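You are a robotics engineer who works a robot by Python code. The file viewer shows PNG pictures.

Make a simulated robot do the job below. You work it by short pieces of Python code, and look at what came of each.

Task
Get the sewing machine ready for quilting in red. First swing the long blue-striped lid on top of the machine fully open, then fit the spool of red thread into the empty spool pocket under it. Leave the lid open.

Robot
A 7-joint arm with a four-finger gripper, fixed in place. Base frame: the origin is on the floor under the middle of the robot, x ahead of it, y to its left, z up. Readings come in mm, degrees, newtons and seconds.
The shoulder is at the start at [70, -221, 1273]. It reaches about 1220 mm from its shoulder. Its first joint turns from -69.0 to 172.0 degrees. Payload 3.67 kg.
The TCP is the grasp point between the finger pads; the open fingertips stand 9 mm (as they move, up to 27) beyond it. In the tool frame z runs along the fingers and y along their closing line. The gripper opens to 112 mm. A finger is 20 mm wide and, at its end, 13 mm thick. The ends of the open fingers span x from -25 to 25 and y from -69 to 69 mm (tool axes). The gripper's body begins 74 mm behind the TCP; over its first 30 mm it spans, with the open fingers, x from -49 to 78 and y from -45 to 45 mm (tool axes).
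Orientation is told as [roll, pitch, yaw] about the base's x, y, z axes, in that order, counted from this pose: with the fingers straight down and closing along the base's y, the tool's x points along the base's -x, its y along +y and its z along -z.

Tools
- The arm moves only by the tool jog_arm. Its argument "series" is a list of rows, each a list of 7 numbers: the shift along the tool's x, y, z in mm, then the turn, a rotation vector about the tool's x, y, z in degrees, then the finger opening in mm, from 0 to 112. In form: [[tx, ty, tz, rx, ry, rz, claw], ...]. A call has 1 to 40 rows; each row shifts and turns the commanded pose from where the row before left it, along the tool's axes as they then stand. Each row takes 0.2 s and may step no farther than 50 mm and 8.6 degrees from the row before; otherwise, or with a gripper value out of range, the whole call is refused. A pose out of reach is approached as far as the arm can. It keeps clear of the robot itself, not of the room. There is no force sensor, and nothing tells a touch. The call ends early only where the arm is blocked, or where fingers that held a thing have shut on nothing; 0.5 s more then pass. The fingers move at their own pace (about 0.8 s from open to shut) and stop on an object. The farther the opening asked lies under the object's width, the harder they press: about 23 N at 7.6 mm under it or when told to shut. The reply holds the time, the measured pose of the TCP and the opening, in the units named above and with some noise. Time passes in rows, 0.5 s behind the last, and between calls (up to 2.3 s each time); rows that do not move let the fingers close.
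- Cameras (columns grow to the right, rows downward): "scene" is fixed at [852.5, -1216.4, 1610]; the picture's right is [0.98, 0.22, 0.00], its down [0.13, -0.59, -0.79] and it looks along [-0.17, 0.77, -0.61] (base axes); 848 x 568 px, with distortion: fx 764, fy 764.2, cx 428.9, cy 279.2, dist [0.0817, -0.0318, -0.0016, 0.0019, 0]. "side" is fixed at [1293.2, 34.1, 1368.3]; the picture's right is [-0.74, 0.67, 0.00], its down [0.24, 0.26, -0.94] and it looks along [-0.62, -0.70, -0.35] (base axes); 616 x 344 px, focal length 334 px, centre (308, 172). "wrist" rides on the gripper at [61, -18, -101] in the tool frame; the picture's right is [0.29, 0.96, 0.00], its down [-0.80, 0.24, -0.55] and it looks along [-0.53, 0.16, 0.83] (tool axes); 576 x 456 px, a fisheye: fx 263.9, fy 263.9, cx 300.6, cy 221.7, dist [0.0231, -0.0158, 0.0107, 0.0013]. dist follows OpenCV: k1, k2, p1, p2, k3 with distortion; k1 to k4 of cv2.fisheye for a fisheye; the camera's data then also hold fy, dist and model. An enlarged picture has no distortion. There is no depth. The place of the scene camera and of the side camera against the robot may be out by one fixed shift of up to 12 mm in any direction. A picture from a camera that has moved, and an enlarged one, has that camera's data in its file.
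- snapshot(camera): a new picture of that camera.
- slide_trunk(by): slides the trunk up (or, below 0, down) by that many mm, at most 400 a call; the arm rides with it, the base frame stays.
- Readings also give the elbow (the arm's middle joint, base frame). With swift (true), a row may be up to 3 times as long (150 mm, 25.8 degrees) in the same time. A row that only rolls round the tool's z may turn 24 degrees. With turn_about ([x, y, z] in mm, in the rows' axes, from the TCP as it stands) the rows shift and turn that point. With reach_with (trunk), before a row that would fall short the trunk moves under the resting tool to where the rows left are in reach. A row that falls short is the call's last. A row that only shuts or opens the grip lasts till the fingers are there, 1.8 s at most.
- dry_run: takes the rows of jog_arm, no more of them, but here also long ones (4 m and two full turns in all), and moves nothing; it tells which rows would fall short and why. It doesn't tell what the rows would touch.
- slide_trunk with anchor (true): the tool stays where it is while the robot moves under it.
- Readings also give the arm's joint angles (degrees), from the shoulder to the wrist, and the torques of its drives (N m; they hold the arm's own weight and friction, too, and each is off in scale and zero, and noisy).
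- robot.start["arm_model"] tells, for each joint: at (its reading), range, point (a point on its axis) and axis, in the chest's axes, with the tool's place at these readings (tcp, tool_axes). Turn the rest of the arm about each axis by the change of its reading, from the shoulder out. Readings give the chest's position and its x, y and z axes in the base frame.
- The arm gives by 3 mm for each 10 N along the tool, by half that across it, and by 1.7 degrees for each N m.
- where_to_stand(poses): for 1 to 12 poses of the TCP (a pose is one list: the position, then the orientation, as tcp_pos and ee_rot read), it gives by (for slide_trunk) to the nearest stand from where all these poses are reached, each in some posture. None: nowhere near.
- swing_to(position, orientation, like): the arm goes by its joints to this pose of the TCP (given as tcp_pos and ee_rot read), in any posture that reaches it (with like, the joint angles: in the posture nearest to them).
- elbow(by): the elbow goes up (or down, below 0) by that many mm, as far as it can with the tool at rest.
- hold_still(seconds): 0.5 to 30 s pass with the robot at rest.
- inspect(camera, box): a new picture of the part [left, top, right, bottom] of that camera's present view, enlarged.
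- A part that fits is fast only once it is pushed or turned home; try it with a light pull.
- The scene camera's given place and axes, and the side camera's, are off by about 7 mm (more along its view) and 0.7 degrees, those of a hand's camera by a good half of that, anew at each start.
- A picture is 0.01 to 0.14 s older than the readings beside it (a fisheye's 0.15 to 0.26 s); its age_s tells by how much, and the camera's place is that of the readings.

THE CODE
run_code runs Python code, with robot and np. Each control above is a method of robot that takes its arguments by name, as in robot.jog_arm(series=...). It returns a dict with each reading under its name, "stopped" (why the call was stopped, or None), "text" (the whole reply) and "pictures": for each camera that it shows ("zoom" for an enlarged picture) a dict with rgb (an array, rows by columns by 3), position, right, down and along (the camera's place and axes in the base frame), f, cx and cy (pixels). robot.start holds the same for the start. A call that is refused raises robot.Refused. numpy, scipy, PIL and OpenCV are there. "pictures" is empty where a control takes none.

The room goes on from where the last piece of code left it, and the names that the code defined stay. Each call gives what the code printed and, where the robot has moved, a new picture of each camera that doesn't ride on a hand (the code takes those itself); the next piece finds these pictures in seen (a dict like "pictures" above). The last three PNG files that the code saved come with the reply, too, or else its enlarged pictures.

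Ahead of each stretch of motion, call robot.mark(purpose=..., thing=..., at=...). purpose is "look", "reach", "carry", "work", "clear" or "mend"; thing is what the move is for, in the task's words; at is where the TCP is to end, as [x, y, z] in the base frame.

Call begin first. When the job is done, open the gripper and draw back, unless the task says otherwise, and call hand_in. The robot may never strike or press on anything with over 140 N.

Request:
begin()

```text
The code runs in /workdir/runs/start0.
t: 0.0
tcp_pos: [426.0, -596.9, 1288.3]
ee_rot: [0.0, -0.1, 0.1]
finger_gap: 112.1
joint angles: [147.8, -10.3, -68.2, 119.4, -141.7, 62.7, 96.1]
joint torques: [25.89, -8.53, -9.82, -13.85, -0.05, 0.26, -0.09]
elbow: [356.9, -162.0, 1705.2]
trunk travel left (down, up): [-721.0, 119.0]
chest position: [1.5, -0.9, 1273.4]
chest axes: [[1.0, -0.0002, -0.0001], [0.0002, 1.0, 0.0004], [0.0001, -0.0004, 1.0]]
at 0 s; pictures: scene, side
```

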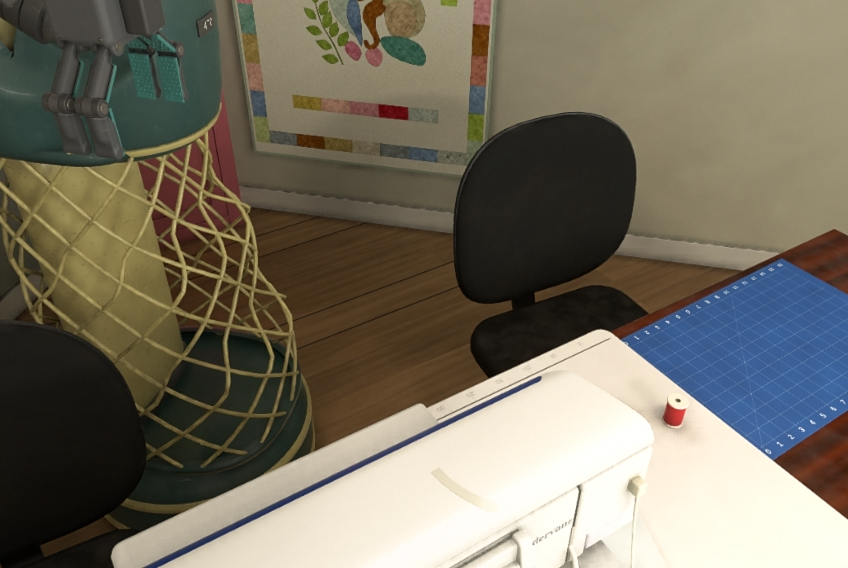

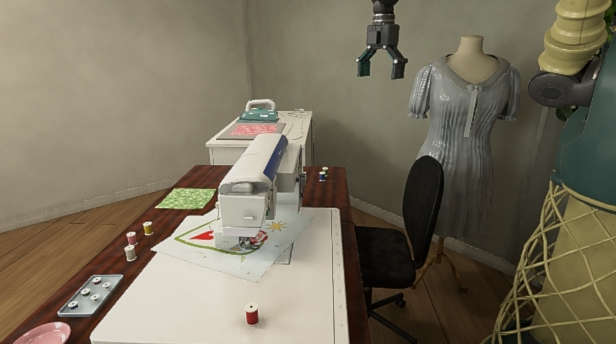

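```python
from PIL import Image
import cv2, json
print(robot.start.keys())
print(robot.start['text'])
print(robot.start['arm_model'])
for k,v in robot.start['pictures'].items():
    print(k,{a:b for a,b in v.items() if a!='rgb'})
def save(p,name):
    Image.fromarray(p['rgb']).save(name)
z=robot.inspect(camera='side',box=[190,110,350,270]); save(z['pictures']['zoom'],'a.png')
print({a:b for a,b in z['pictures']['zoom'].items() if a!='rgb'}, z['pictures']['zoom']['rgb'].shape)
w=robot.snapshot(camera='wrist'); save(w['pictures']['wrist'],'b.png')
print({a:b for a,b in w['pictures']['wrist'].items() if a!='rgb'})
z2=robot.inspect(camera='side',box=[40,190,310,344]); save(z2['pictures']['zoom'],'c.png')
```

```text
dict_keys(['stopped', 'text', 't', 'tcp_pos', 'ee_rot', 'finger_gap', 'joint angles', 'joint torques', 'elbow', 'trunk travel left (down, up)', 'chest position', 'chest axes', 'pictures', 'arm_model'])
t: 0.0
tcp_pos: [426.0, -596.9, 1288.3]
ee_rot: [0.0, -0.1, 0.1]
finger_gap: 112.1
joint angles: [147.8, -10.3, -68.2, 119.4, -141.7, 62.7, 96.1]
joint torques: [25.89, -8.53, -9.82, -13.85, -0.05, 0.26, -0.09]
elbow: [356.9, -162.0, 1705.2]
trunk travel left (down, up): [-721.0, 119.0]
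chest position: [1.5, -0.9, 1273.4]
chest axes: [[1.0, -0.0002, -0.0001], [0.0002, 1.0, 0.0004], [0.0001, -0.0004, 1.0]]
{'at': [147.81, -10.32, -68.19, 119.35, -141.71, 62.72, 96.13], 'range': [[-66.0, 170.0], [-23.0, 147.0], [-147.0, 147.0], [2.0, 144.0], [-164.0, 164.0], [-115.0, 115.0], [-172.0, 172.0]], 'point': [[69.8, -135.7, 0.1], [69.8, -221.0, 0.2], [151.6, -193.0, 130.1], [357.0, -161.1, 431.1], [395.5, -307.5, 386.3], [426.3, -596.1, 236.9], [426.3, -596.2, 181.9]], 'axis': [[0.0, -1.0, 0.0004], [0.8464, -0.0002, -0.5326], [0.524, 0.1794, 0.8326], [0.7503, 0.3654, -0.5509], [0.0945, -0.8841, -0.4577], [0.9943, 0.1063, 0.0], [0.0, -0.0008, -1.0]], 'slides': [False, False, False, False, False, False, False], 'tcp': [426.3, -596.3, 15.4], 'tool_axes': [[-1.0, 0.0005, 0.0], [0.0005, 1.0, -0.0008], [0.0, -0.0008, -1.0]]}
scene {'position': array([  852.5, -1216.4,  1610. ]), 'right': array([0.9762, 0.2167, 0.    ]), 'down': array([ 0.1319, -0.5943, -0.7933]), 'along': array([-0.1719,  0.7745, -0.6088]), 'f': 764.0, 'cx': 428.9, 'cy': 279.2, 'fy': 764.2, 'dist': array([ 0.0817, -0.0318, -0.0016,  0.0019,  0.    ]), 'model': 'radial', 'age_s': 0.08}
wrist {'position': array([ 366.4, -616.8, 1388.8]), 'right': array([-2.876e-01,  9.578e-01, -2.000e-04]), 'down': array([0.7966, 0.2392, 0.5552]), 'along': array([ 0.5318,  0.1595, -0.8317]), 'f': 263.9, 'cx': 300.6, 'cy': 221.7, 'fy': 263.9, 'dist': array([ 0.0231, -0.0158,  0.0107,  0.0013]), 'model': 'fisheye', 'age_s': 0.227}
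side {'position': array([1293.2,   34.1, 1368.3]), 'right': array([-0.7444,  0.6677,  0.    ]), 'down': array([ 0.2355,  0.2626, -0.9357]), 'along': array([-0.6248, -0.6965, -0.3528]), 'f': 334.5, 'cx': 308.0, 'cy': 172.0, 'age_s': 0.073}
{'position': array([1293.2,   34.1, 1368.3]), 'right': array([-0.7444,  0.6677,  0.    ]), 'down': array([ 0.2355,  0.2626, -0.9357]), 'along': array([-0.6248, -0.6965, -0.3528]), 'f': 719.2, 'cx': 389.7, 'cy': 133.3, 'age_s': 0.073} (344, 616, 3)
{'position': array([ 366.4, -616.8, 1388.8]), 'right': array([-2.876e-01,  9.578e-01, -2.000e-04]), 'down': array([0.7966, 0.2392, 0.5552]), 'along': array([ 0.5318,  0.1595, -0.8317]), 'f': 263.9, 'cx': 300.6, 'cy': 221.7, 'fy': 263.9, 'dist': array([ 0.0231, -0.0158,  0.0107,  0.0013]), 'model': 'fisheye', 'age_s': 0.227}
at 0 s; pictures: a.png, b.png, c.png
```

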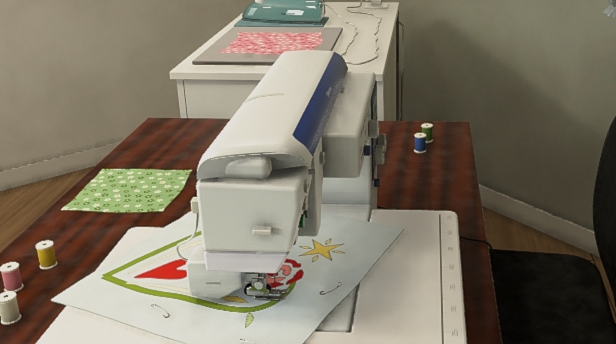

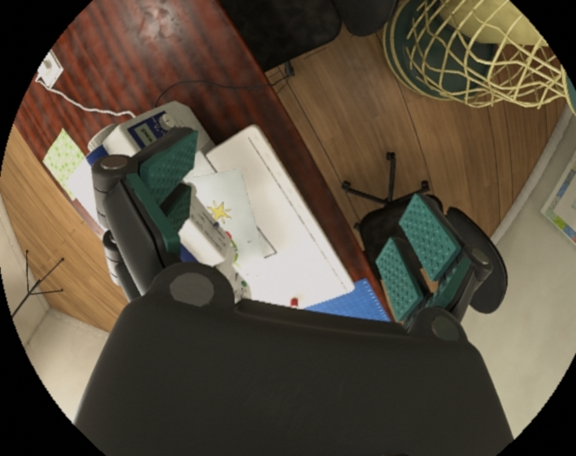

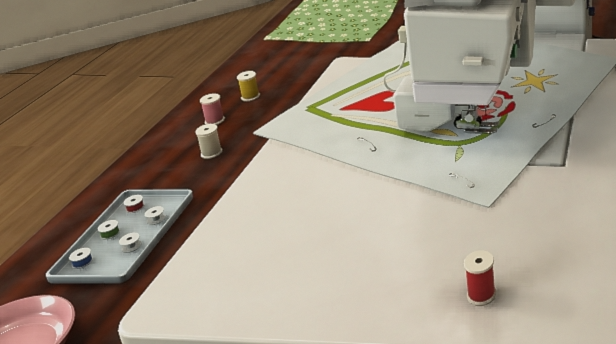

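```python
Z={}
def zoom(cam,box,name):
    z=robot.inspect(camera=cam,box=box)['pictures']['zoom']; save(z,name+'.png'); Z[name]=z
    print(name,z['rgb'].shape,z['f'],z['cx'],z['cy'])
    return z
zoom('side',[210,125,315,225],'s1')
zoom('scene',[400,320,720,568],'c1')
zoom('scene',[90,380,450,568],'c2')
```

```text
s1 (344, 616, 3) 1150.8 464.5 161.7
c1 (572, 848, 3) 1777.6 123.2 -94.2
c2 (572, 848, 3) 1821.3 797.7 -117.7
at 0 s; pictures: s1.png, c1.png, c2.png
```

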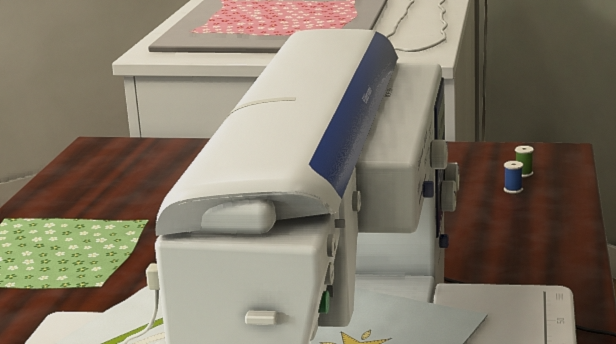

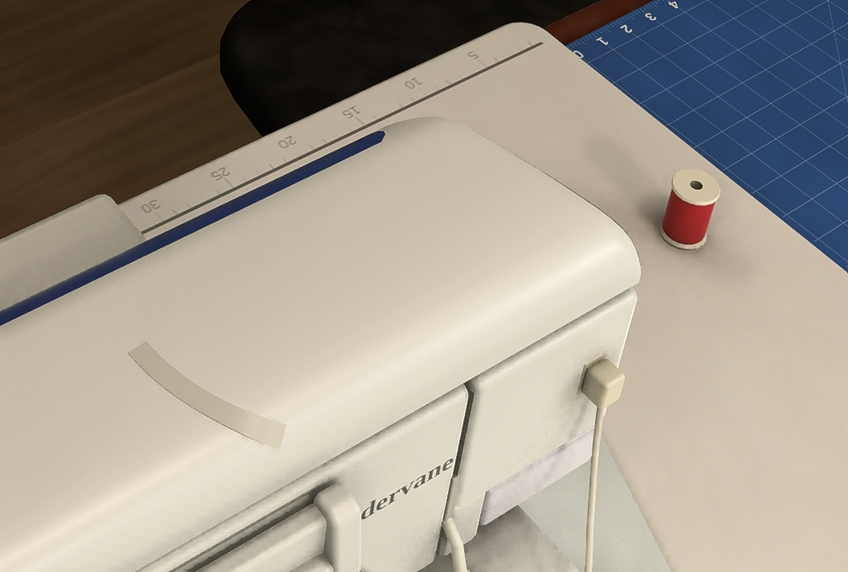

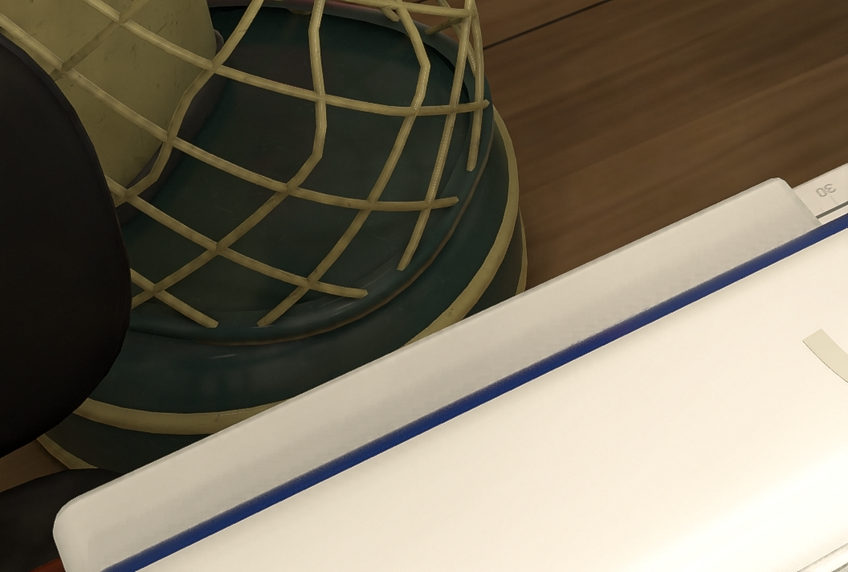

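```python
def ray(p,uv):
    u,v=uv; fx=p['f']; fy=p.get('fy',fx)
    K=np.array([[fx,0,p['cx']],[0,fy,p['cy']],[0,0,1.]])
    if p.get('model')=='fisheye':
        xd=(u-p['cx'])/fx; yd=(v-p['cy'])/fy; td=np.hypot(xd,yd); k=p['dist']; th=td
        for i in range(30):
            th=td/(1+k[0]*th**2+k[1]*th**4+k[2]*th**6+k[3]*th**8)
        d=np.array([np.sin(th)*xd/td,np.sin(th)*yd/td,np.cos(th)])
    elif p.get('model')=='radial':
        x,y=cv2.undistortPoints(np.array([[[u,v]]],float),K,np.array(p['dist'],float))[0,0]; d=np.array([x,y,1.])
    else: d=np.array([(u-p['cx'])/fx,(v-p['cy'])/fy,1.])
    d=d[0]*np.array(p['right'])+d[1]*np.array(p['down'])+d[2]*np.array(p['along'])
    return np.array(p['position'],float),d/np.linalg.norm(d)
def proj(p,X):
    X=np.atleast_2d(X).astype(float)-p['position']; c=np.stack([X@p['right'],X@p['down'],X@p['along']],1)
    fx=p['f']; fy=p.get('fy',fx)
    if p.get('model')=='fisheye':
        r=np.hypot(c[:,0],c[:,1]); th=np.arctan2(r,c[:,2]); k=p['dist']; td=th*(1+k[0]*th**2+k[1]*th**4+k[2]*th**6+k[3]*th**8)
        return np.stack([p['cx']+fx*td*c[:,0]/r,p['cy']+fy*td*c[:,1]/r],1)
    if p.get('model')=='radial':
        K=np.array([[fx,0,p['cx']],[0,fy,p['cy']],[0,0,1.]])
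        return cv2.projectPoints(c,np.zeros(3),np.zeros(3),K,np.array(p['dist'],float))[0][:,0]
    return np.stack([p['cx']+fx*c[:,0]/c[:,2],p['cy']+fy*c[:,1]/c[:,2]],1)
def tri(*obs):
    A=np.zeros((3,3));b=np.zeros(3);R=[]
    for p,uv in obs:
        o,d=ray(p,uv);M=np.eye(3)-np.outer(d,d);A+=M;b+=M@o;R.append((o,M))
    X=np.linalg.solve(A,b)
    return X.round(1),[round(float(np.linalg.norm(M@(X-o))),1) for o,M in R]
def onz(p,uv,z):
    o,d=ray(p,uv); return o+d*(z-o[2])/d[2]
np.set_printoptions(suppress=True,precision=3)
zoom('side',[212,165,292,210],'s2')
zoom('side',[240,128,320,188],'s3')
zoom('wrist',[60,80,280,300],'w1')
```

```text
s2 (344, 616, 3) 2557.2 736.1 53.5
s3 (344, 616, 3) 1917.9 468.5 252.3
w1 (576, 576, 3) 419.0 608.8 377.8
at 0 s; pictures: s2.png, s3.png, w1.png
```

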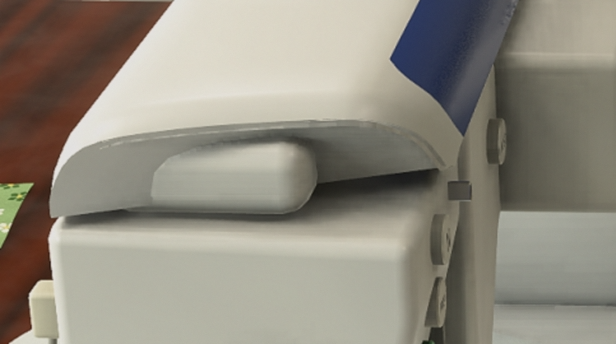

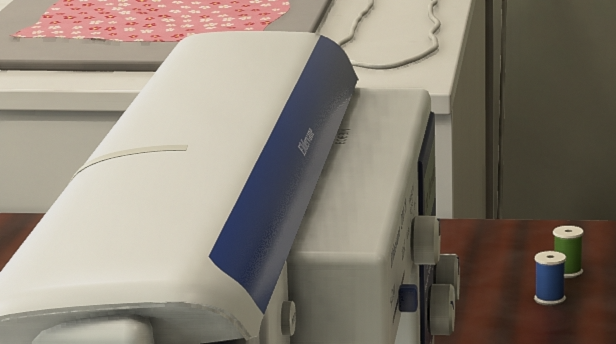

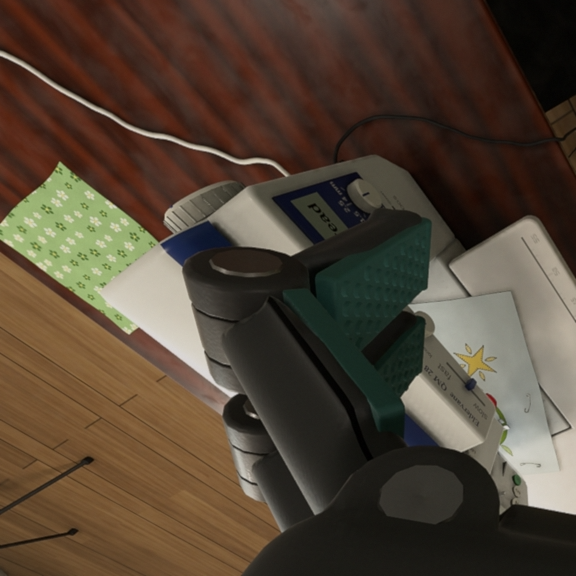

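```python
Z['c']=z2['pictures']['zoom']
c1,s1,s2,s3,c2=Z['c1'],Z['s1'],Z['s2'],Z['s3'],Z['c2']
print('spool top',tri((c1,(696,185)),(Z['c'],(479,261))))
print('stripe near',tri((c1,(384,138)),(s2,(390,59))))
print('tape front',tri((c1,(137,348)),(s3,(187,148))))
print('lid rear corner',tri((c1,(639,283)),(s2,(51,217))))
print('plug',tri((c1,(604,382)),(s1,(151,277))))
print('panel corner',tri((c1,(107,196)),(s3,(390,262))))
print('panel far corner',tri((c2,(58,518)),(s3,(429,93))))
print('lid far rear',tri((Z['w1'],(104,292)),(s3,(190,36))))
print('stripe far',tri((Z['w1'],(160,243)),(s3,(320,36))))
print('table corner far',tri((Z['w1'],(527,217)),(s1,(570,288))))
zoom('side',[230,290,275,335],'s4')
zoom('scene',[640,380,720,440],'c3')
zoom('scene',[520,350,680,480],'c4')
```

```text
spool top (array([1016.5, -451.8,  864.5]), [2.3, 2.3])
stripe near (array([ 841. , -650.2, 1058.8]), [3.1, 3.1])
tape front (array([ 760.3, -786.5, 1061.1]), [3.0, 3.0])
lid rear corner (array([ 955. , -679.8, 1025.2]), [2.7, 2.7])
plug (array([ 949.6, -701.6,  982.8]), [0.3, 0.3])
panel corner (array([ 720.3, -670.4, 1018. ]), [5.1, 5.1])
panel far corner (array([ 499.6, -893.7, 1018. ]), [3.6, 3.6])
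lid far rear (array([ 618.7, -984.7, 1059.3]), [3.1, 3.1])
stripe far (array([ 558. , -926.3, 1060.7]), [2.5, 2.5])
table corner far (array([ 514. , -677.7,  836. ]), [2.7, 2.7])
s4 (344, 616, 3) 2557.2 732.3 -902.0
c3 (572, 848, 3) 7316.0 -1951.1 -954.6
c4 (572, 848, 3) 3377.7 -325.2 -310.8
at 0 s; pictures: s4.png, c3.png, c4.png
```

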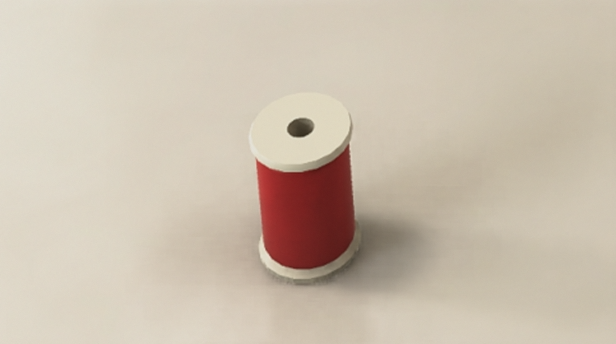

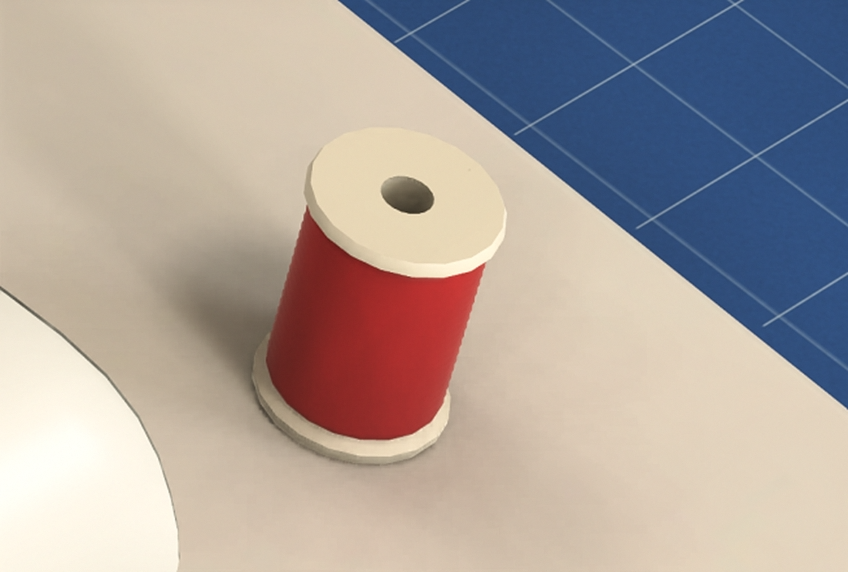

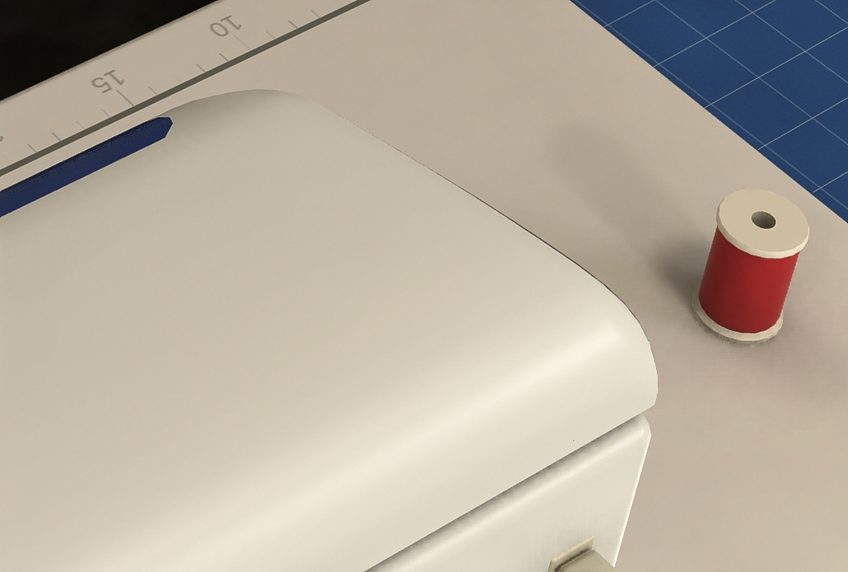

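```python
ang=np.radians(44.7)
U=np.array([np.cos(ang),np.sin(ang),0]);V=np.array([-np.sin(ang),np.cos(ang),0]);W=np.array([0,0,1.])
O=np.array([955,-679.8,0.])
def toM(X): X=np.array(X,float)-O; return np.stack([X@U,X@V,X@W],-1)
def toB(m): m=np.array(m,float); return O+m[...,0:1]*U+m[...,1:2]*V+m[...,2:3]*W
def onu(p,uv,u):
    o,d=ray(p,uv); t=(u-(o-O)@U)/(d@U); return toM(o+t*d)
def onv(p,uv,v):
    o,d=ray(p,uv); t=(v-(o-O)@V)/(d@V); return toM(o+t*d)
for n,X in dict(stripe=[841,-650.2,1058.8],tape=[760.3,-786.5,1061.1],pc=[720.3,-670.4,1018],pf=[499.6,-893.7,1018],lfr=[618.7,-984.7,1059.3],sf=[558,-926.3,1060.7],spool=[1016.5,-451.8,864.5],tcp=[426,-597,1288],sh=[70,-221,1273]).items(): print(n,toM(X))
for uv in [(51,217),(55,180),(80,152),(150,132),(250,122),(330,118),(400,130),(430,148),(447,168),(318,180),(315,150),(290,212),(152,205),(62,228),(410,240)]:
    print(uv,onu(s2,uv,0))
for u in (-20,-40,-60): print('front edge',u,onu(s2,(463,135),u))
print('far front edge',onu(s3,(358,78),-455))
zoom('side',[255,160,295,200],'s5')
zoom('side',[265,130,305,170],'s6')
zoom('side',[200,160,330,260],'s7')
```

```text
stripe [ -60.211  101.227 1058.8  ]
tape [-213.445   61.109 1061.1  ]
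pc [-160.213  171.768 1018.   ]
pf [-474.154  168.286 1018.   ]
lfr [-453.507   19.829 1059.3  ]
sf [-455.574  104.036 1060.7  ]
spool [204.088 118.804 864.5  ]
tcp [-317.772  430.95  1288.   ]
sh [-306.34   948.619 1273.   ]
(51, 217) [   0.       2.841 1026.182]
(55, 180) [  -0.       5.413 1039.313]
(80, 152) [   0.      14.525 1049.33 ]
(150, 132) [   0.      37.926 1056.84 ]
(250, 122) [  -0.      70.535 1061.078]
(330, 118) [   0.      96.356 1063.074]
(400, 130) [   0.     118.589 1059.505]
(430, 148) [   0.     127.93  1053.552]
(447, 168) [  -0.     133.103 1046.776]
(318, 180) [   0.      91.254 1041.531]
(315, 150) [  -0.      90.893 1051.936]
(290, 212) [  -0.      81.471 1030.058]
(152, 205) [  -0.      36.489 1031.328]
(62, 228) [   0.       6.106 1022.358]
(410, 240) [  -0.     120.053 1021.212]
front edge -20 [ -20.     135.151 1049.934]
front edge -40 [ -40.     131.626 1041.584]
front edge -60 [ -60.     128.101 1033.234]
far front edge [-455.     126.468 1035.181]
s5 (344, 616, 3) 2876.9 591.8 103.2
s6 (344, 616, 3) 2876.9 505.8 361.2
s7 (344, 616, 3) 1150.8 455.9 41.3
at 0 s; pictures: s5.png, s6.png, s7.png
```

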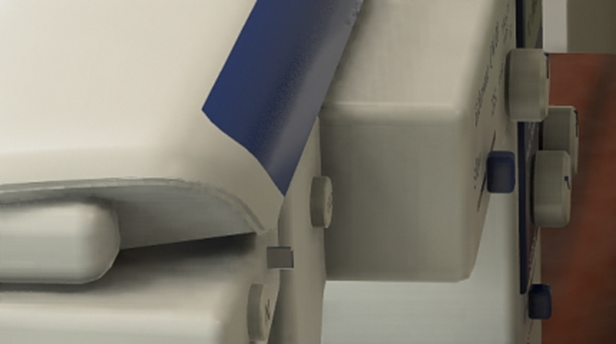

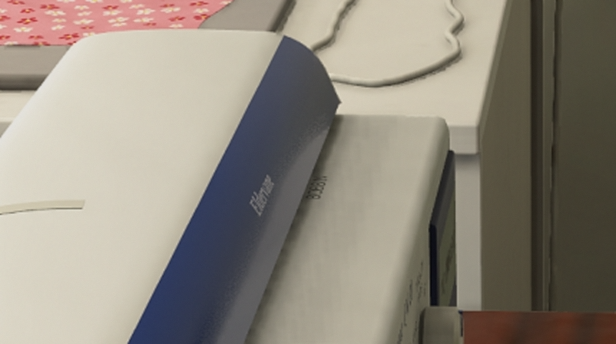

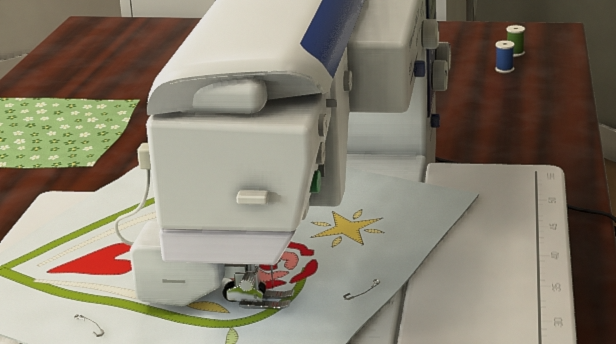

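```python
from scipy.spatial.transform import Rotation as Rot, Slerp
from scipy.interpolate import CubicSpline, PchipInterpolator
R0=np.diag([-1.,1,-1])
def rpy2R(e): return Rot.from_euler('xyz',e,degrees=True).as_matrix()@R0
def R2rpy(R): return Rot.from_matrix(R@R0).as_euler('xyz',degrees=True)
M=np.stack([U,V,W],1)
cur=dict(p=np.array([426.3,-596.7,1288.4]),R=rpy2R([0,0,0]),g=112.)
cur['p']=np.array(robot.start['tcp_pos'],float); cur['R']=rpy2R(robot.start['ee_rot'])
def rows_from(poses,c=None):
    c=c or cur; p,R=c['p'],c['R']; rows=[]
    for q,S,g in poses:
        rows.append([*map(float,R.T@(q-p)),*map(float,Rot.from_matrix(R.T@S).as_rotvec(degrees=True)),float(g)]); p,R=q,S
    return rows
def path(wps,vmax=40.,wmax=7.5,c=None,ramp=3):
    """smooth path through waypoints (p,R,g), eased at both ends"""
    c=c or cur
    P=np.array([c['p']]+[w[0] for w in wps]); Rs=Rot.from_matrix([c['R']]+[w[1] for w in wps]); G=[c['g']]+[w[2] for w in wps]
    d=[max(np.linalg.norm(P[i+1]-P[i])/vmax,np.degrees((Rs[i].inv()*Rs[i+1]).magnitude())/wmax,1e-3) for i in range(len(wps))]
    s=np.r_[0,np.cumsum(d)]
    Pm=toM(P); f=PchipInterpolator(s,Pm); sl=Slerp(s,Rs)
    ss=np.linspace(0,s[-1],600); pp=toB(f(ss)); rr=sl(ss)
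    dl=np.maximum(np.linalg.norm(np.diff(pp,axis=0),axis=1)/vmax,np.degrees((rr[:-1].inv()*rr[1:]).magnitude())/wmax)+1e-9
    L=np.r_[0,np.cumsum(dl)]
    n=2
    while True:
        w=np.minimum(1,np.minimum((np.arange(n)+.6)/ramp,(n-np.arange(n)-.4)/ramp))
        if w.sum()>=L[-1]: break
        n+=1
    t=np.clip(np.interp(np.cumsum(w)/w.sum()*L[-1],L,ss),0,s[-1])
    return [(toB(f(x)),sl(x).as_matrix(),float(np.interp(x,s,G))) for x in t]
log=[]
def show(r):
    print('t',r['t'],'stopped',r['stopped'],'tcpM',toM(r['tcp_pos']).round(1),'cmdM',toM(cur['p']).round(1),'rot',r['ee_rot'],'cmd',R2rpy(cur['R']).round(1),'gap',r['finger_gap'])
    print(' q',r['joint angles'],'tau',r['joint torques'],'elbow',r['elbow'],'chest z',r['chest position'][2])
def go(poses,**k):
    r=robot.jog_arm(series=rows_from(poses),**k); log.append(r)
    if r['stopped']: cur.update(p=np.array(r['tcp_pos'],float),R=rpy2R(r['ee_rot']),g=poses[-1][2]); print(r['text'])
    else: cur.update(p=poses[-1][0],R=poses[-1][1],g=poses[-1][2])
    show(r); return r
def Rlid(down):
    a=np.radians(down); z=-V*np.cos(a)-W*np.sin(a); x=-U; return np.stack([x,np.cross(z,x),z],1)
sc=robot.start['pictures']['scene']; sd=robot.start['pictures']['side']; w0=robot.start['pictures']['wrist']
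print('chair1 top',tri((sc,(10,322)),(sd,(427,156))))
print('chair2 top',tri((sc,(570,113)),(w0,(503,270))))
ps=path([(toB([-100,235,1085]),Rlid(20),40)])
print(len(ps),R2rpy(Rlid(20)))
print(robot.dry_run(series=rows_from(ps))['text'])
ps2=ps+[(toB([-100,135,1050]),Rlid(0),40),(toB([-100,100,1130]),Rlid(0),40),(toB([-100,-30,1150]),Rlid(0),40)]
print(robot.dry_run(series=rows_from(ps2))['text'])
zoom('side',[345,0,425,90],'g1'); zoom('scene',[20,0,220,170],'g2')
```

```text
chair1 top (array([ 144.2, -576.5,  960.1]), [15.8, 15.8])
chair2 top (array([796.2, 475.2, 769.7]), [52.4, 52.4])
14 [-70.    0.   44.7]
every row is in reach
every row is in reach
g1 (344, 616, 3) 1278.6 13.7 657.4
g2 (572, 848, 3) 2600.2 1457.5 934.7
at 0 s; pictures: scene, side, g1.png, g2.png
```

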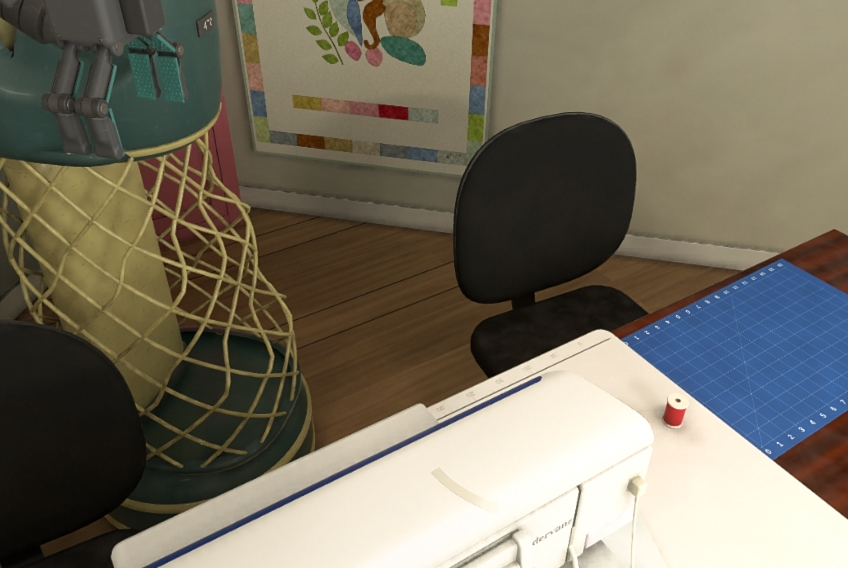

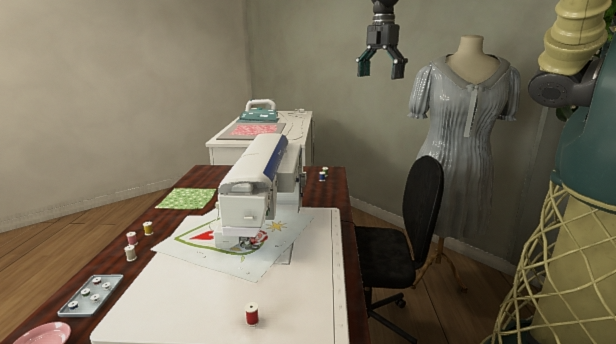

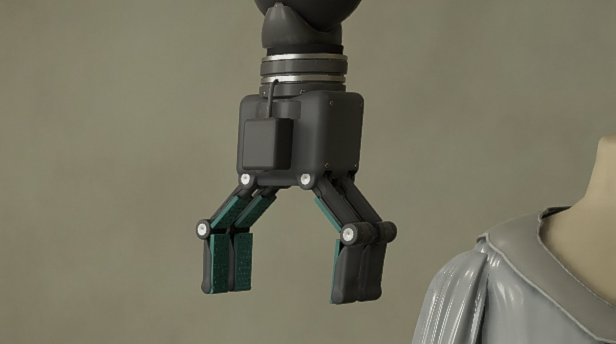

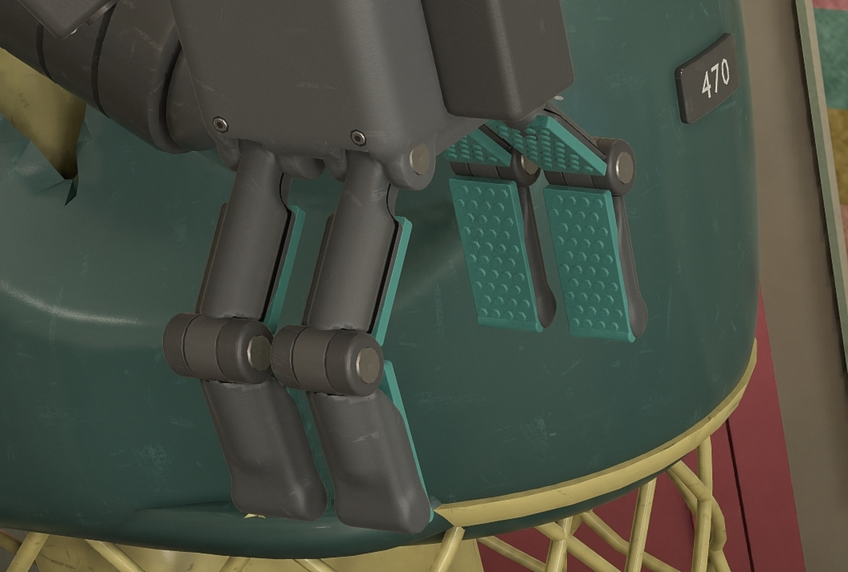

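```python
tgt=toB([-100,235,1080])
robot.mark(purpose='reach',thing='long blue-striped lid',at=tgt.round(1).tolist())
r=go(path([(tgt,Rlid(15),40)]))
wA=robot.snapshot(camera='wrist')['pictures']['wrist']; save(wA,'wA.png')
zoom('wrist',[150,20,450,320],'wA1')
zoom('side',[250,130,390,230],'sA')
```

```text
t 3.6 stopped None tcpM [ -98.7  234.  1080.4] cmdM [-100.  235. 1080.] rot [-74.8, -0.1, 44.4] cmd [-75.   -0.   44.7] gap 40.8
 q [135.4, 17.6, -15.2, 120.8, -155.4, -64.4, 83.7] tau [35.84, -11.59, 0.54, -8.03, -0.25, -1.27, -0.1] elbow [441.4, -387.2, 1600.8] chest z 1273.7
wA1 (576, 576, 3) 354.5 289.4 404.1
sA (344, 616, 3) 1150.8 266.7 144.5
at 4 s; pictures: scene, side, wA.png, wA1.png, sA.png
```

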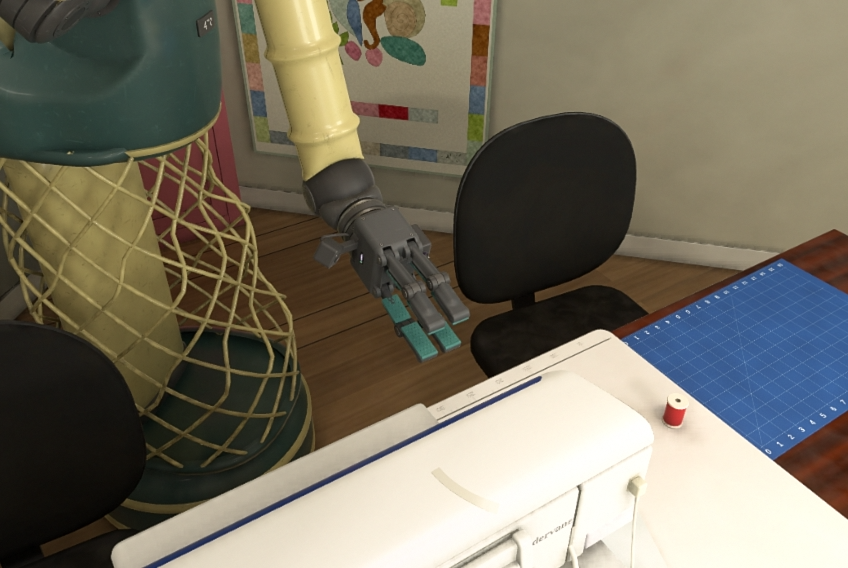

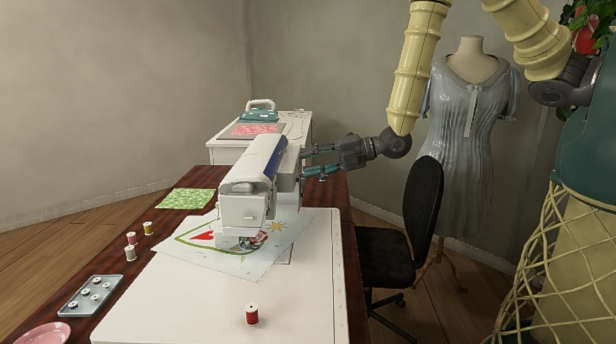

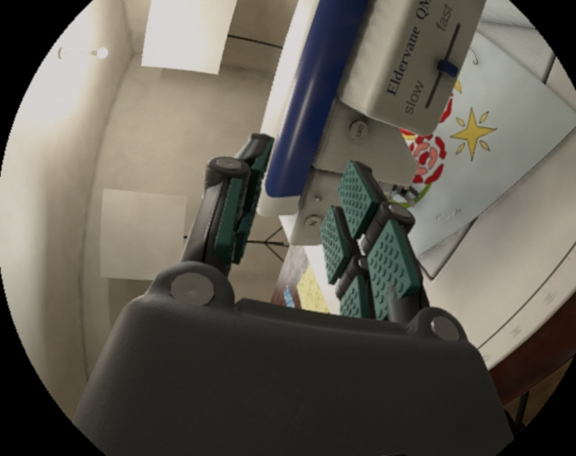

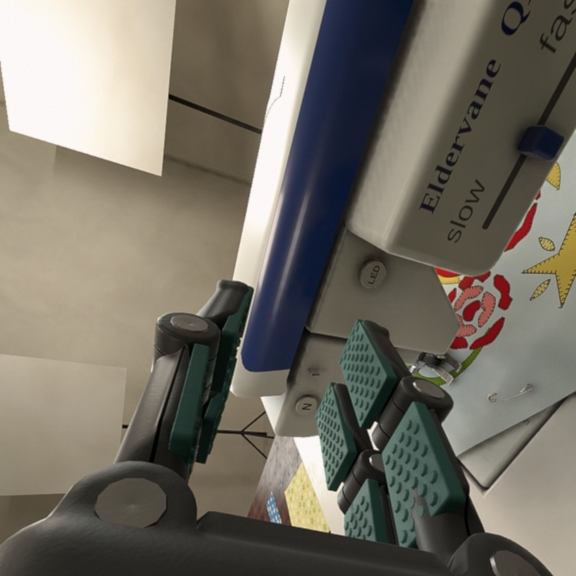

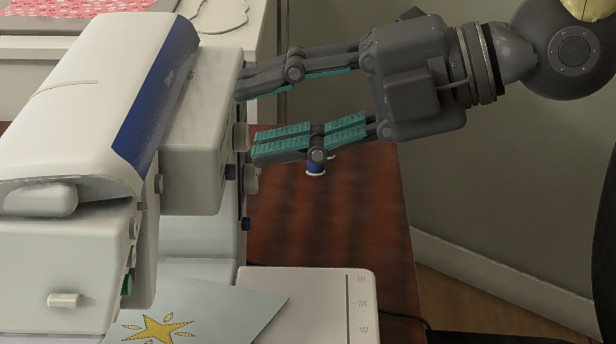

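```python
zoom('wrist',[255,140,365,250],'wA2')
zoom('wrist',[290,60,400,170],'wA3')
zoom('side',[258,168,288,203],'sA2')
```

```text
wA2 (576, 576, 3) 1320.6 237.1 430.4
wA3 (576, 576, 3) 1071.5 69.9 788.5
sA2 (344, 616, 3) 3287.9 652.0 39.3
at 4 s; pictures: wA2.png, wA3.png, sA2.png
```

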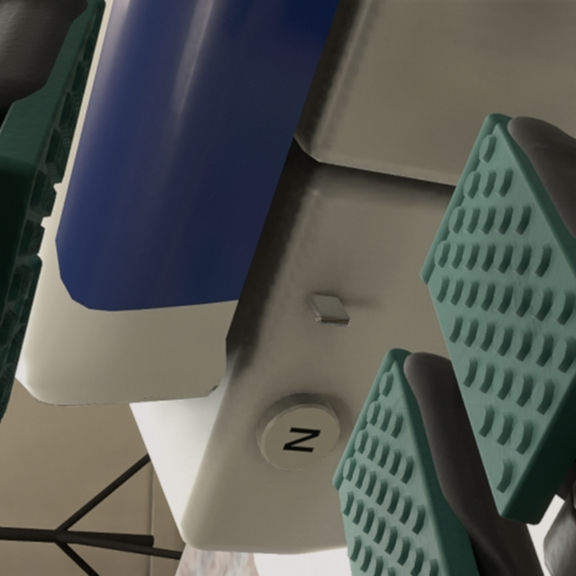

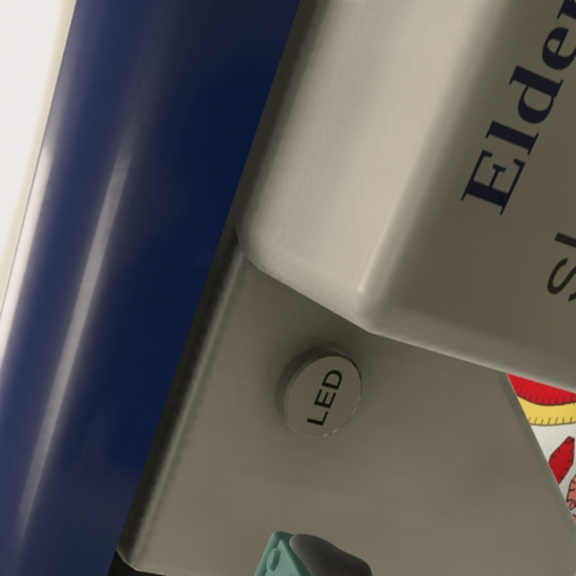

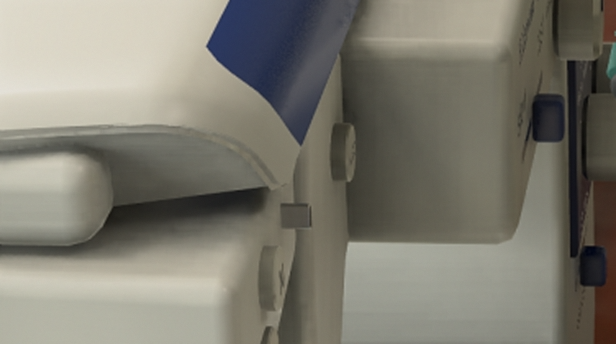

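```python
rA=log[-1]
zoom('side',[295,128,380,185],'g3')
zoom('scene',[340,215,490,370],'g4')
zoom('wrist',[400,40,520,230],'wA4')
```

```text
g3 (344, 616, 3) 2018.9 130.0 265.5
g4 (572, 848, 3) 2821.2 475.4 236.6
wA4 (576, 576, 3) 494.0 -145.3 555.8
at 4 s; pictures: g3.png, g4.png, wA4.png
```

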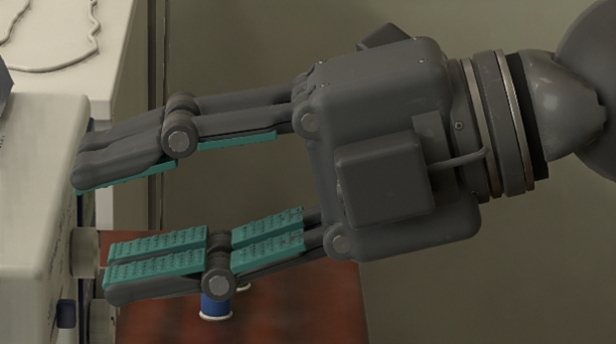

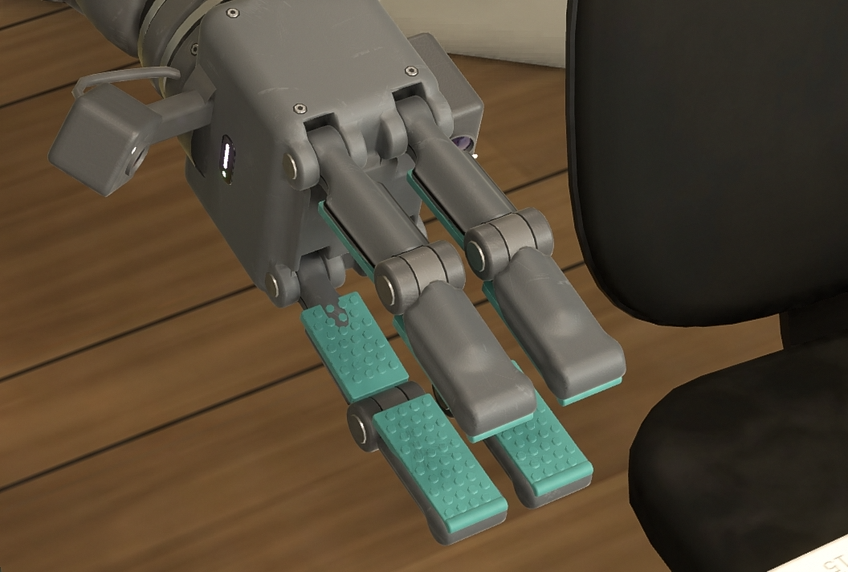

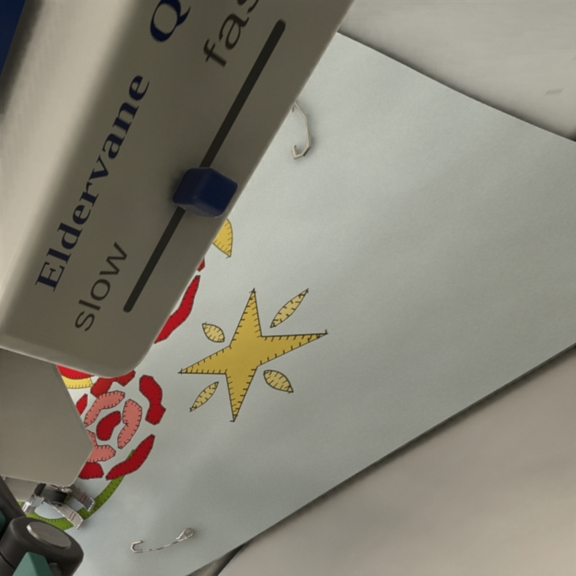

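```python
from scipy.optimize import least_squares
Z['wA']=wA; Z['w0']=w0; Z['a']=z['pictures']['zoom'] if isinstance(z,dict) and 'pictures' in z else None
TP={'0':(np.array(robot.start['tcp_pos']),rpy2R(robot.start['ee_rot'])),'A':(np.array(rA['tcp_pos']),rpy2R(rA['ee_rot']))}
def kind(p):
    if np.linalg.norm(p['position']-sc['position'])<1: return 0
    if np.linalg.norm(p['position']-sd['position'])<1: return 1
    return 2
def corr(p,x=None):
    x=CAL if x is None else x
    k=kind(p); d=x[6*k:6*k+6]; A=np.stack([p['right'],p['down'],p['along']],1)
    B=A@Rot.from_rotvec(d[3:],degrees=True).as_matrix(); q=dict(p)
    q.update(position=p['position']+A@d[:3],right=B[:,0],down=B[:,1],along=B[:,2]); return q
pts={'spool':[('c3',(407,194)),('s4',(300,128))],
 'stripe_low':[('wA2',(239,300)),('sA2',(300,146))],
 'stripe_top':[('c4',(173,123)),('sA2',(207,47)),('wA2',(55,235))],
 'led':[('wA3',(323,396)),('sA2',(351,152))],
 'N':[('wA2',(300,438)),('sA2',(281,279))],
 'tab':[('wA2',(334,320)),('sA2',(311,216))],
 'star':[('wA4',(246,353)),('w1',(474,362)),('s7',(363,226))],
 'slot_end':[('wA4',(127,311)),('sA2',(520,181))],
 'tape':[('c1',(137,348)),('s3',(187,148))],
}
# gripper points: (pic, pose, uv, fn(g))
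gn=['xp','yp','zp','xk','ykA','zkA','yk0','zk0','ztA']; g0=np.array([29,25,-75,28,28,-24,62,-42,26.5])
def gp(kind_,sx,sy):
    return {'pin':lambda g:[sx*g[0],sy*g[1],g[2]],'kA':lambda g:[sx*g[3],sy*g[4],g[5]],'k0':lambda g:[sx*g[3],sy*g[6],g[7]],
            'tA':lambda g:[sx*25,sy*21.6,g[8]],'t0':lambda g:[sx*25,sy*57.2,g[8]+g[7]-g[5]]}[kind_]
gobs=[('g4','A',(447,526),gp('tA',1,1)),('g4','A',(592,470),gp('tA',-1,1)),('g4','A',(473,441),gp('tA',1,-1)),('g4','A',(621,381),gp('tA',-1,-1)),
('g3','A',(104,277),gp('tA',-1,1)),('g3','A',(76,194),gp('tA',-1,-1)),('wA2','A',(492,115),gp('tA',1,1)),('wA2','A',(333,483),gp('tA',-1,1)),
('g2','0',(633,340),gp('t0',-1,1)),('g2','0',(479,325),gp('t0',1,1)),
('g4','A',(291,167),gp('pin',1,-1)),('g4','A',(273,289),gp('pin',1,1)),('g3','A',(309,123),gp('pin',-1,-1)),('g3','A',(341,246),gp('pin',-1,1)),
('g1','0',(244,179),gp('pin',-1,-1)),('g1','0',(306,180),gp('pin',-1,1)),('g2','0',(419,160),gp('pin',-1,-1)),('wA1','A',(131,501),gp('pin',1,-1)),('wA','A',(443,328),gp('pin',1,1)),
('g4','A',(386,288),gp('kA',1,-1)),('g4','A',(360,429),gp('kA',1,1)),('g3','A',(179,142),gp('kA',-1,-1)),('g3','A',(219,285),gp('kA',-1,1)),
('wA1','A',(185,323),gp('kA',1,-1)),('wA1','A',(428,390),gp('kA',1,1)),
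('g1','0',(203,229),gp('k0',-1,-1)),('g1','0',(348,234),gp('k0',-1,1)),('g2','0',(368,365),gp('k0',-1,-1)),('g2','0',(623,167),gp('k0',-1,1)),('w1','0',(246,262),gp('k0',1,-1))]
def rres(p,uv,X):
    o,d=ray(p,uv); e=X-o; a=np.cross(d,p['down']); a/=np.linalg.norm(a); b=np.cross(d,a)
    s=np.hypot(0.4,1.2*np.linalg.norm(e)/p['f'])
    if kind(Zraw(p))==2: s=np.hypot(s,0.0012*np.linalg.norm(e))
    return [e@a/s,e@b/s]
def Zraw(p): return p.get('raw',p)
def BA(verbose=True):
    global CAL,PT,GG
    names=list(pts); X0=np.array([tri(*[(Z[n],uv) for n,uv in pts[k]])[0] for k in names])
    used=set([n for k in names for n,_ in pts[k]]+[o[0] for o in gobs]); ng=len(g0)
    def f(x):
        C={n:dict(corr(Z[n],x),raw=Z[n]) for n in used}; g=x[18:18+ng]; X=x[18+ng:].reshape(-1,3); r=[]
        for k,P in zip(names,X):
            for n,uv in pts[k]: r+=rres(C[n],uv,P)
        for n,ps,uv,fn in gobs: r+=rres(C[n],uv,TP[ps][0]+TP[ps][1]@np.array(fn(g)))
        r+=list(x[:18]/np.array([8,8,10,.6,.6,.6]*2+[3,3,4,.35,.35,.35])); r+=list((g-g0)/10); r.append((g[8]+g[7]-g[5]-8.5)/0.7)
        return np.array(r)
    s=least_squares(f,np.r_[np.zeros(18),g0,X0.ravel()],loss='soft_l1')
    CAL=s.x[:18]; GG=s.x[18:18+ng]; PT=dict(zip(names,s.x[18+ng:].reshape(-1,3)))
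    if verbose:
        print(CAL.reshape(3,6)); print(dict(zip(gn,GG.round(1))))
        i=0
        for k in names:
            n=2*len(pts[k]); print(k,toM(PT[k]).round(1),s.fun[i:i+n].round(1)); i+=n
        print(s.fun[i:i+2*len(gobs)].round(1))
BA()
```

```text
[[-4.611 -6.86  13.58   0.764  0.607 -0.361]
 [11.932  0.463 -2.603  0.148 -0.462  0.427]
 [ 0.202  0.486 -8.495 -0.318  0.23   0.206]]
{'xp': np.float64(26.4), 'yp': np.float64(28.2), 'zp': np.float64(-77.8), 'xk': np.float64(26.1), 'ykA': np.float64(33.8), 'zkA': np.float64(-22.8), 'yk0': np.float64(69.7), 'zk0': np.float64(-41.0), 'ztA': np.float64(26.1)}
spool [218.1 129.1 880.6] [-0.1 -0.1 -0.2  0.1]
stripe_low [ -53.3  133.7 1037.7] [ 0.9  0.5 -0.4 -0.9]
stripe_top [ -47.1  111.5 1068.3] [ 1.  -2.7  0.2  0.1  1.8 -4. ]
led [-126.4  135.  1005.8] [ 0.9  0.6 -0.5 -0.9]
N [ -22.3  132.5 1013.8] [-0.1 -0.   0.   0. ]
tab [ -52.6  135.7 1018.2] [ 0.2  0.2 -0.2 -0.2]
star [-169.2  124.9  846.3] [-1.  -0.2 -2.9 -0.2  6.7  0.7]
slot_end [-166.7  178.7  981.5] [-2.1 -1.7  0.8  1.1]
tape [-200.9   70.4 1070.4] [ 0.  0.  0. -0.]
[-1.7 -0.8 -0.9  1.4  0.4  0.5 -0.   0.6 -0.  -5.3 -0.2  0.1  0.1  0.2
 -0.8  0.4  1.  -0.6  0.3 -0.1  0.   0.   0.2  1.1  0.3  0.8  0.3  1.1
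 -1.2 -1.   0.1  0.1 -0.9 -0.5  0.8  0.1 -0.3 -0.2 -0.5 -0.2  0.7  0.
  0.3  0.8 -0.4 -0.4 -0.8 -0.8  0.2 -0.   0.4 -0.3 -1.   0.4  0.5  0.9
 -0.6 -0.2 -0.9  0.7]
at 4 s; pictures: none, as the robot has not moved
```

```python
def crop(p,uv,marks,h=40,s=4):
    im=p['rgb']; A=np.array([[s,0,-s*(uv[0]-h)],[0,s,-s*(uv[1]-h)]],float)
    o=cv2.warpAffine(im,A,(2*h*s,2*h*s),flags=cv2.INTER_CUBIC)
    for m,c in marks:
        q=A@np.r_[m,1]; cv2.drawMarker(o,(int(round(q[0])),int(round(q[1]))),c,cv2.MARKER_CROSS,14,1)
    return o
def sheet(ims,name,n=4):
    while len(ims)%n: ims.append(np.zeros_like(ims[0]))
    Image.fromarray(np.vstack([np.hstack(ims[i:i+n]) for i in range(0,len(ims),n)])).save(name)
ims=[]
for k in ['star','stripe_top','stripe_low','slot_end']:
    for n,uv in pts[k]: ims.append(crop(Z[n],uv,[(uv,(255,0,0)),(proj(corr(Z[n]),PT[k])[0],(0,255,0))]))
for n,ps,uv,fn in gobs[6:8]: ims.append(crop(Z[n],uv,[(uv,(255,0,0)),(proj(corr(Z[n]),TP[ps][0]+TP[ps][1]@np.array(fn(GG)))[0],(0,255,0))]))
sheet(ims,'chk.png')
for n in ['wA','wA2','wA4','w1']: print(Z[n]['position'],Z[n]['along'],Z[n]['right'])
```

```text
[ 612.  -559.9 1123.9] [ 0.913 -0.171 -0.37 ] [-0.379 -0.022 -0.925]
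[ 612.  -559.9 1123.9] [ 0.913 -0.171 -0.37 ] [-0.379 -0.022 -0.925]
[ 612.  -559.9 1123.9] [ 0.913 -0.171 -0.37 ] [-0.379 -0.022 -0.925]
[ 366.4 -616.8 1388.8] [ 0.532  0.16  -0.832] [-0.288  0.958 -0.   ]
at 4 s; pictures: chk.png
```

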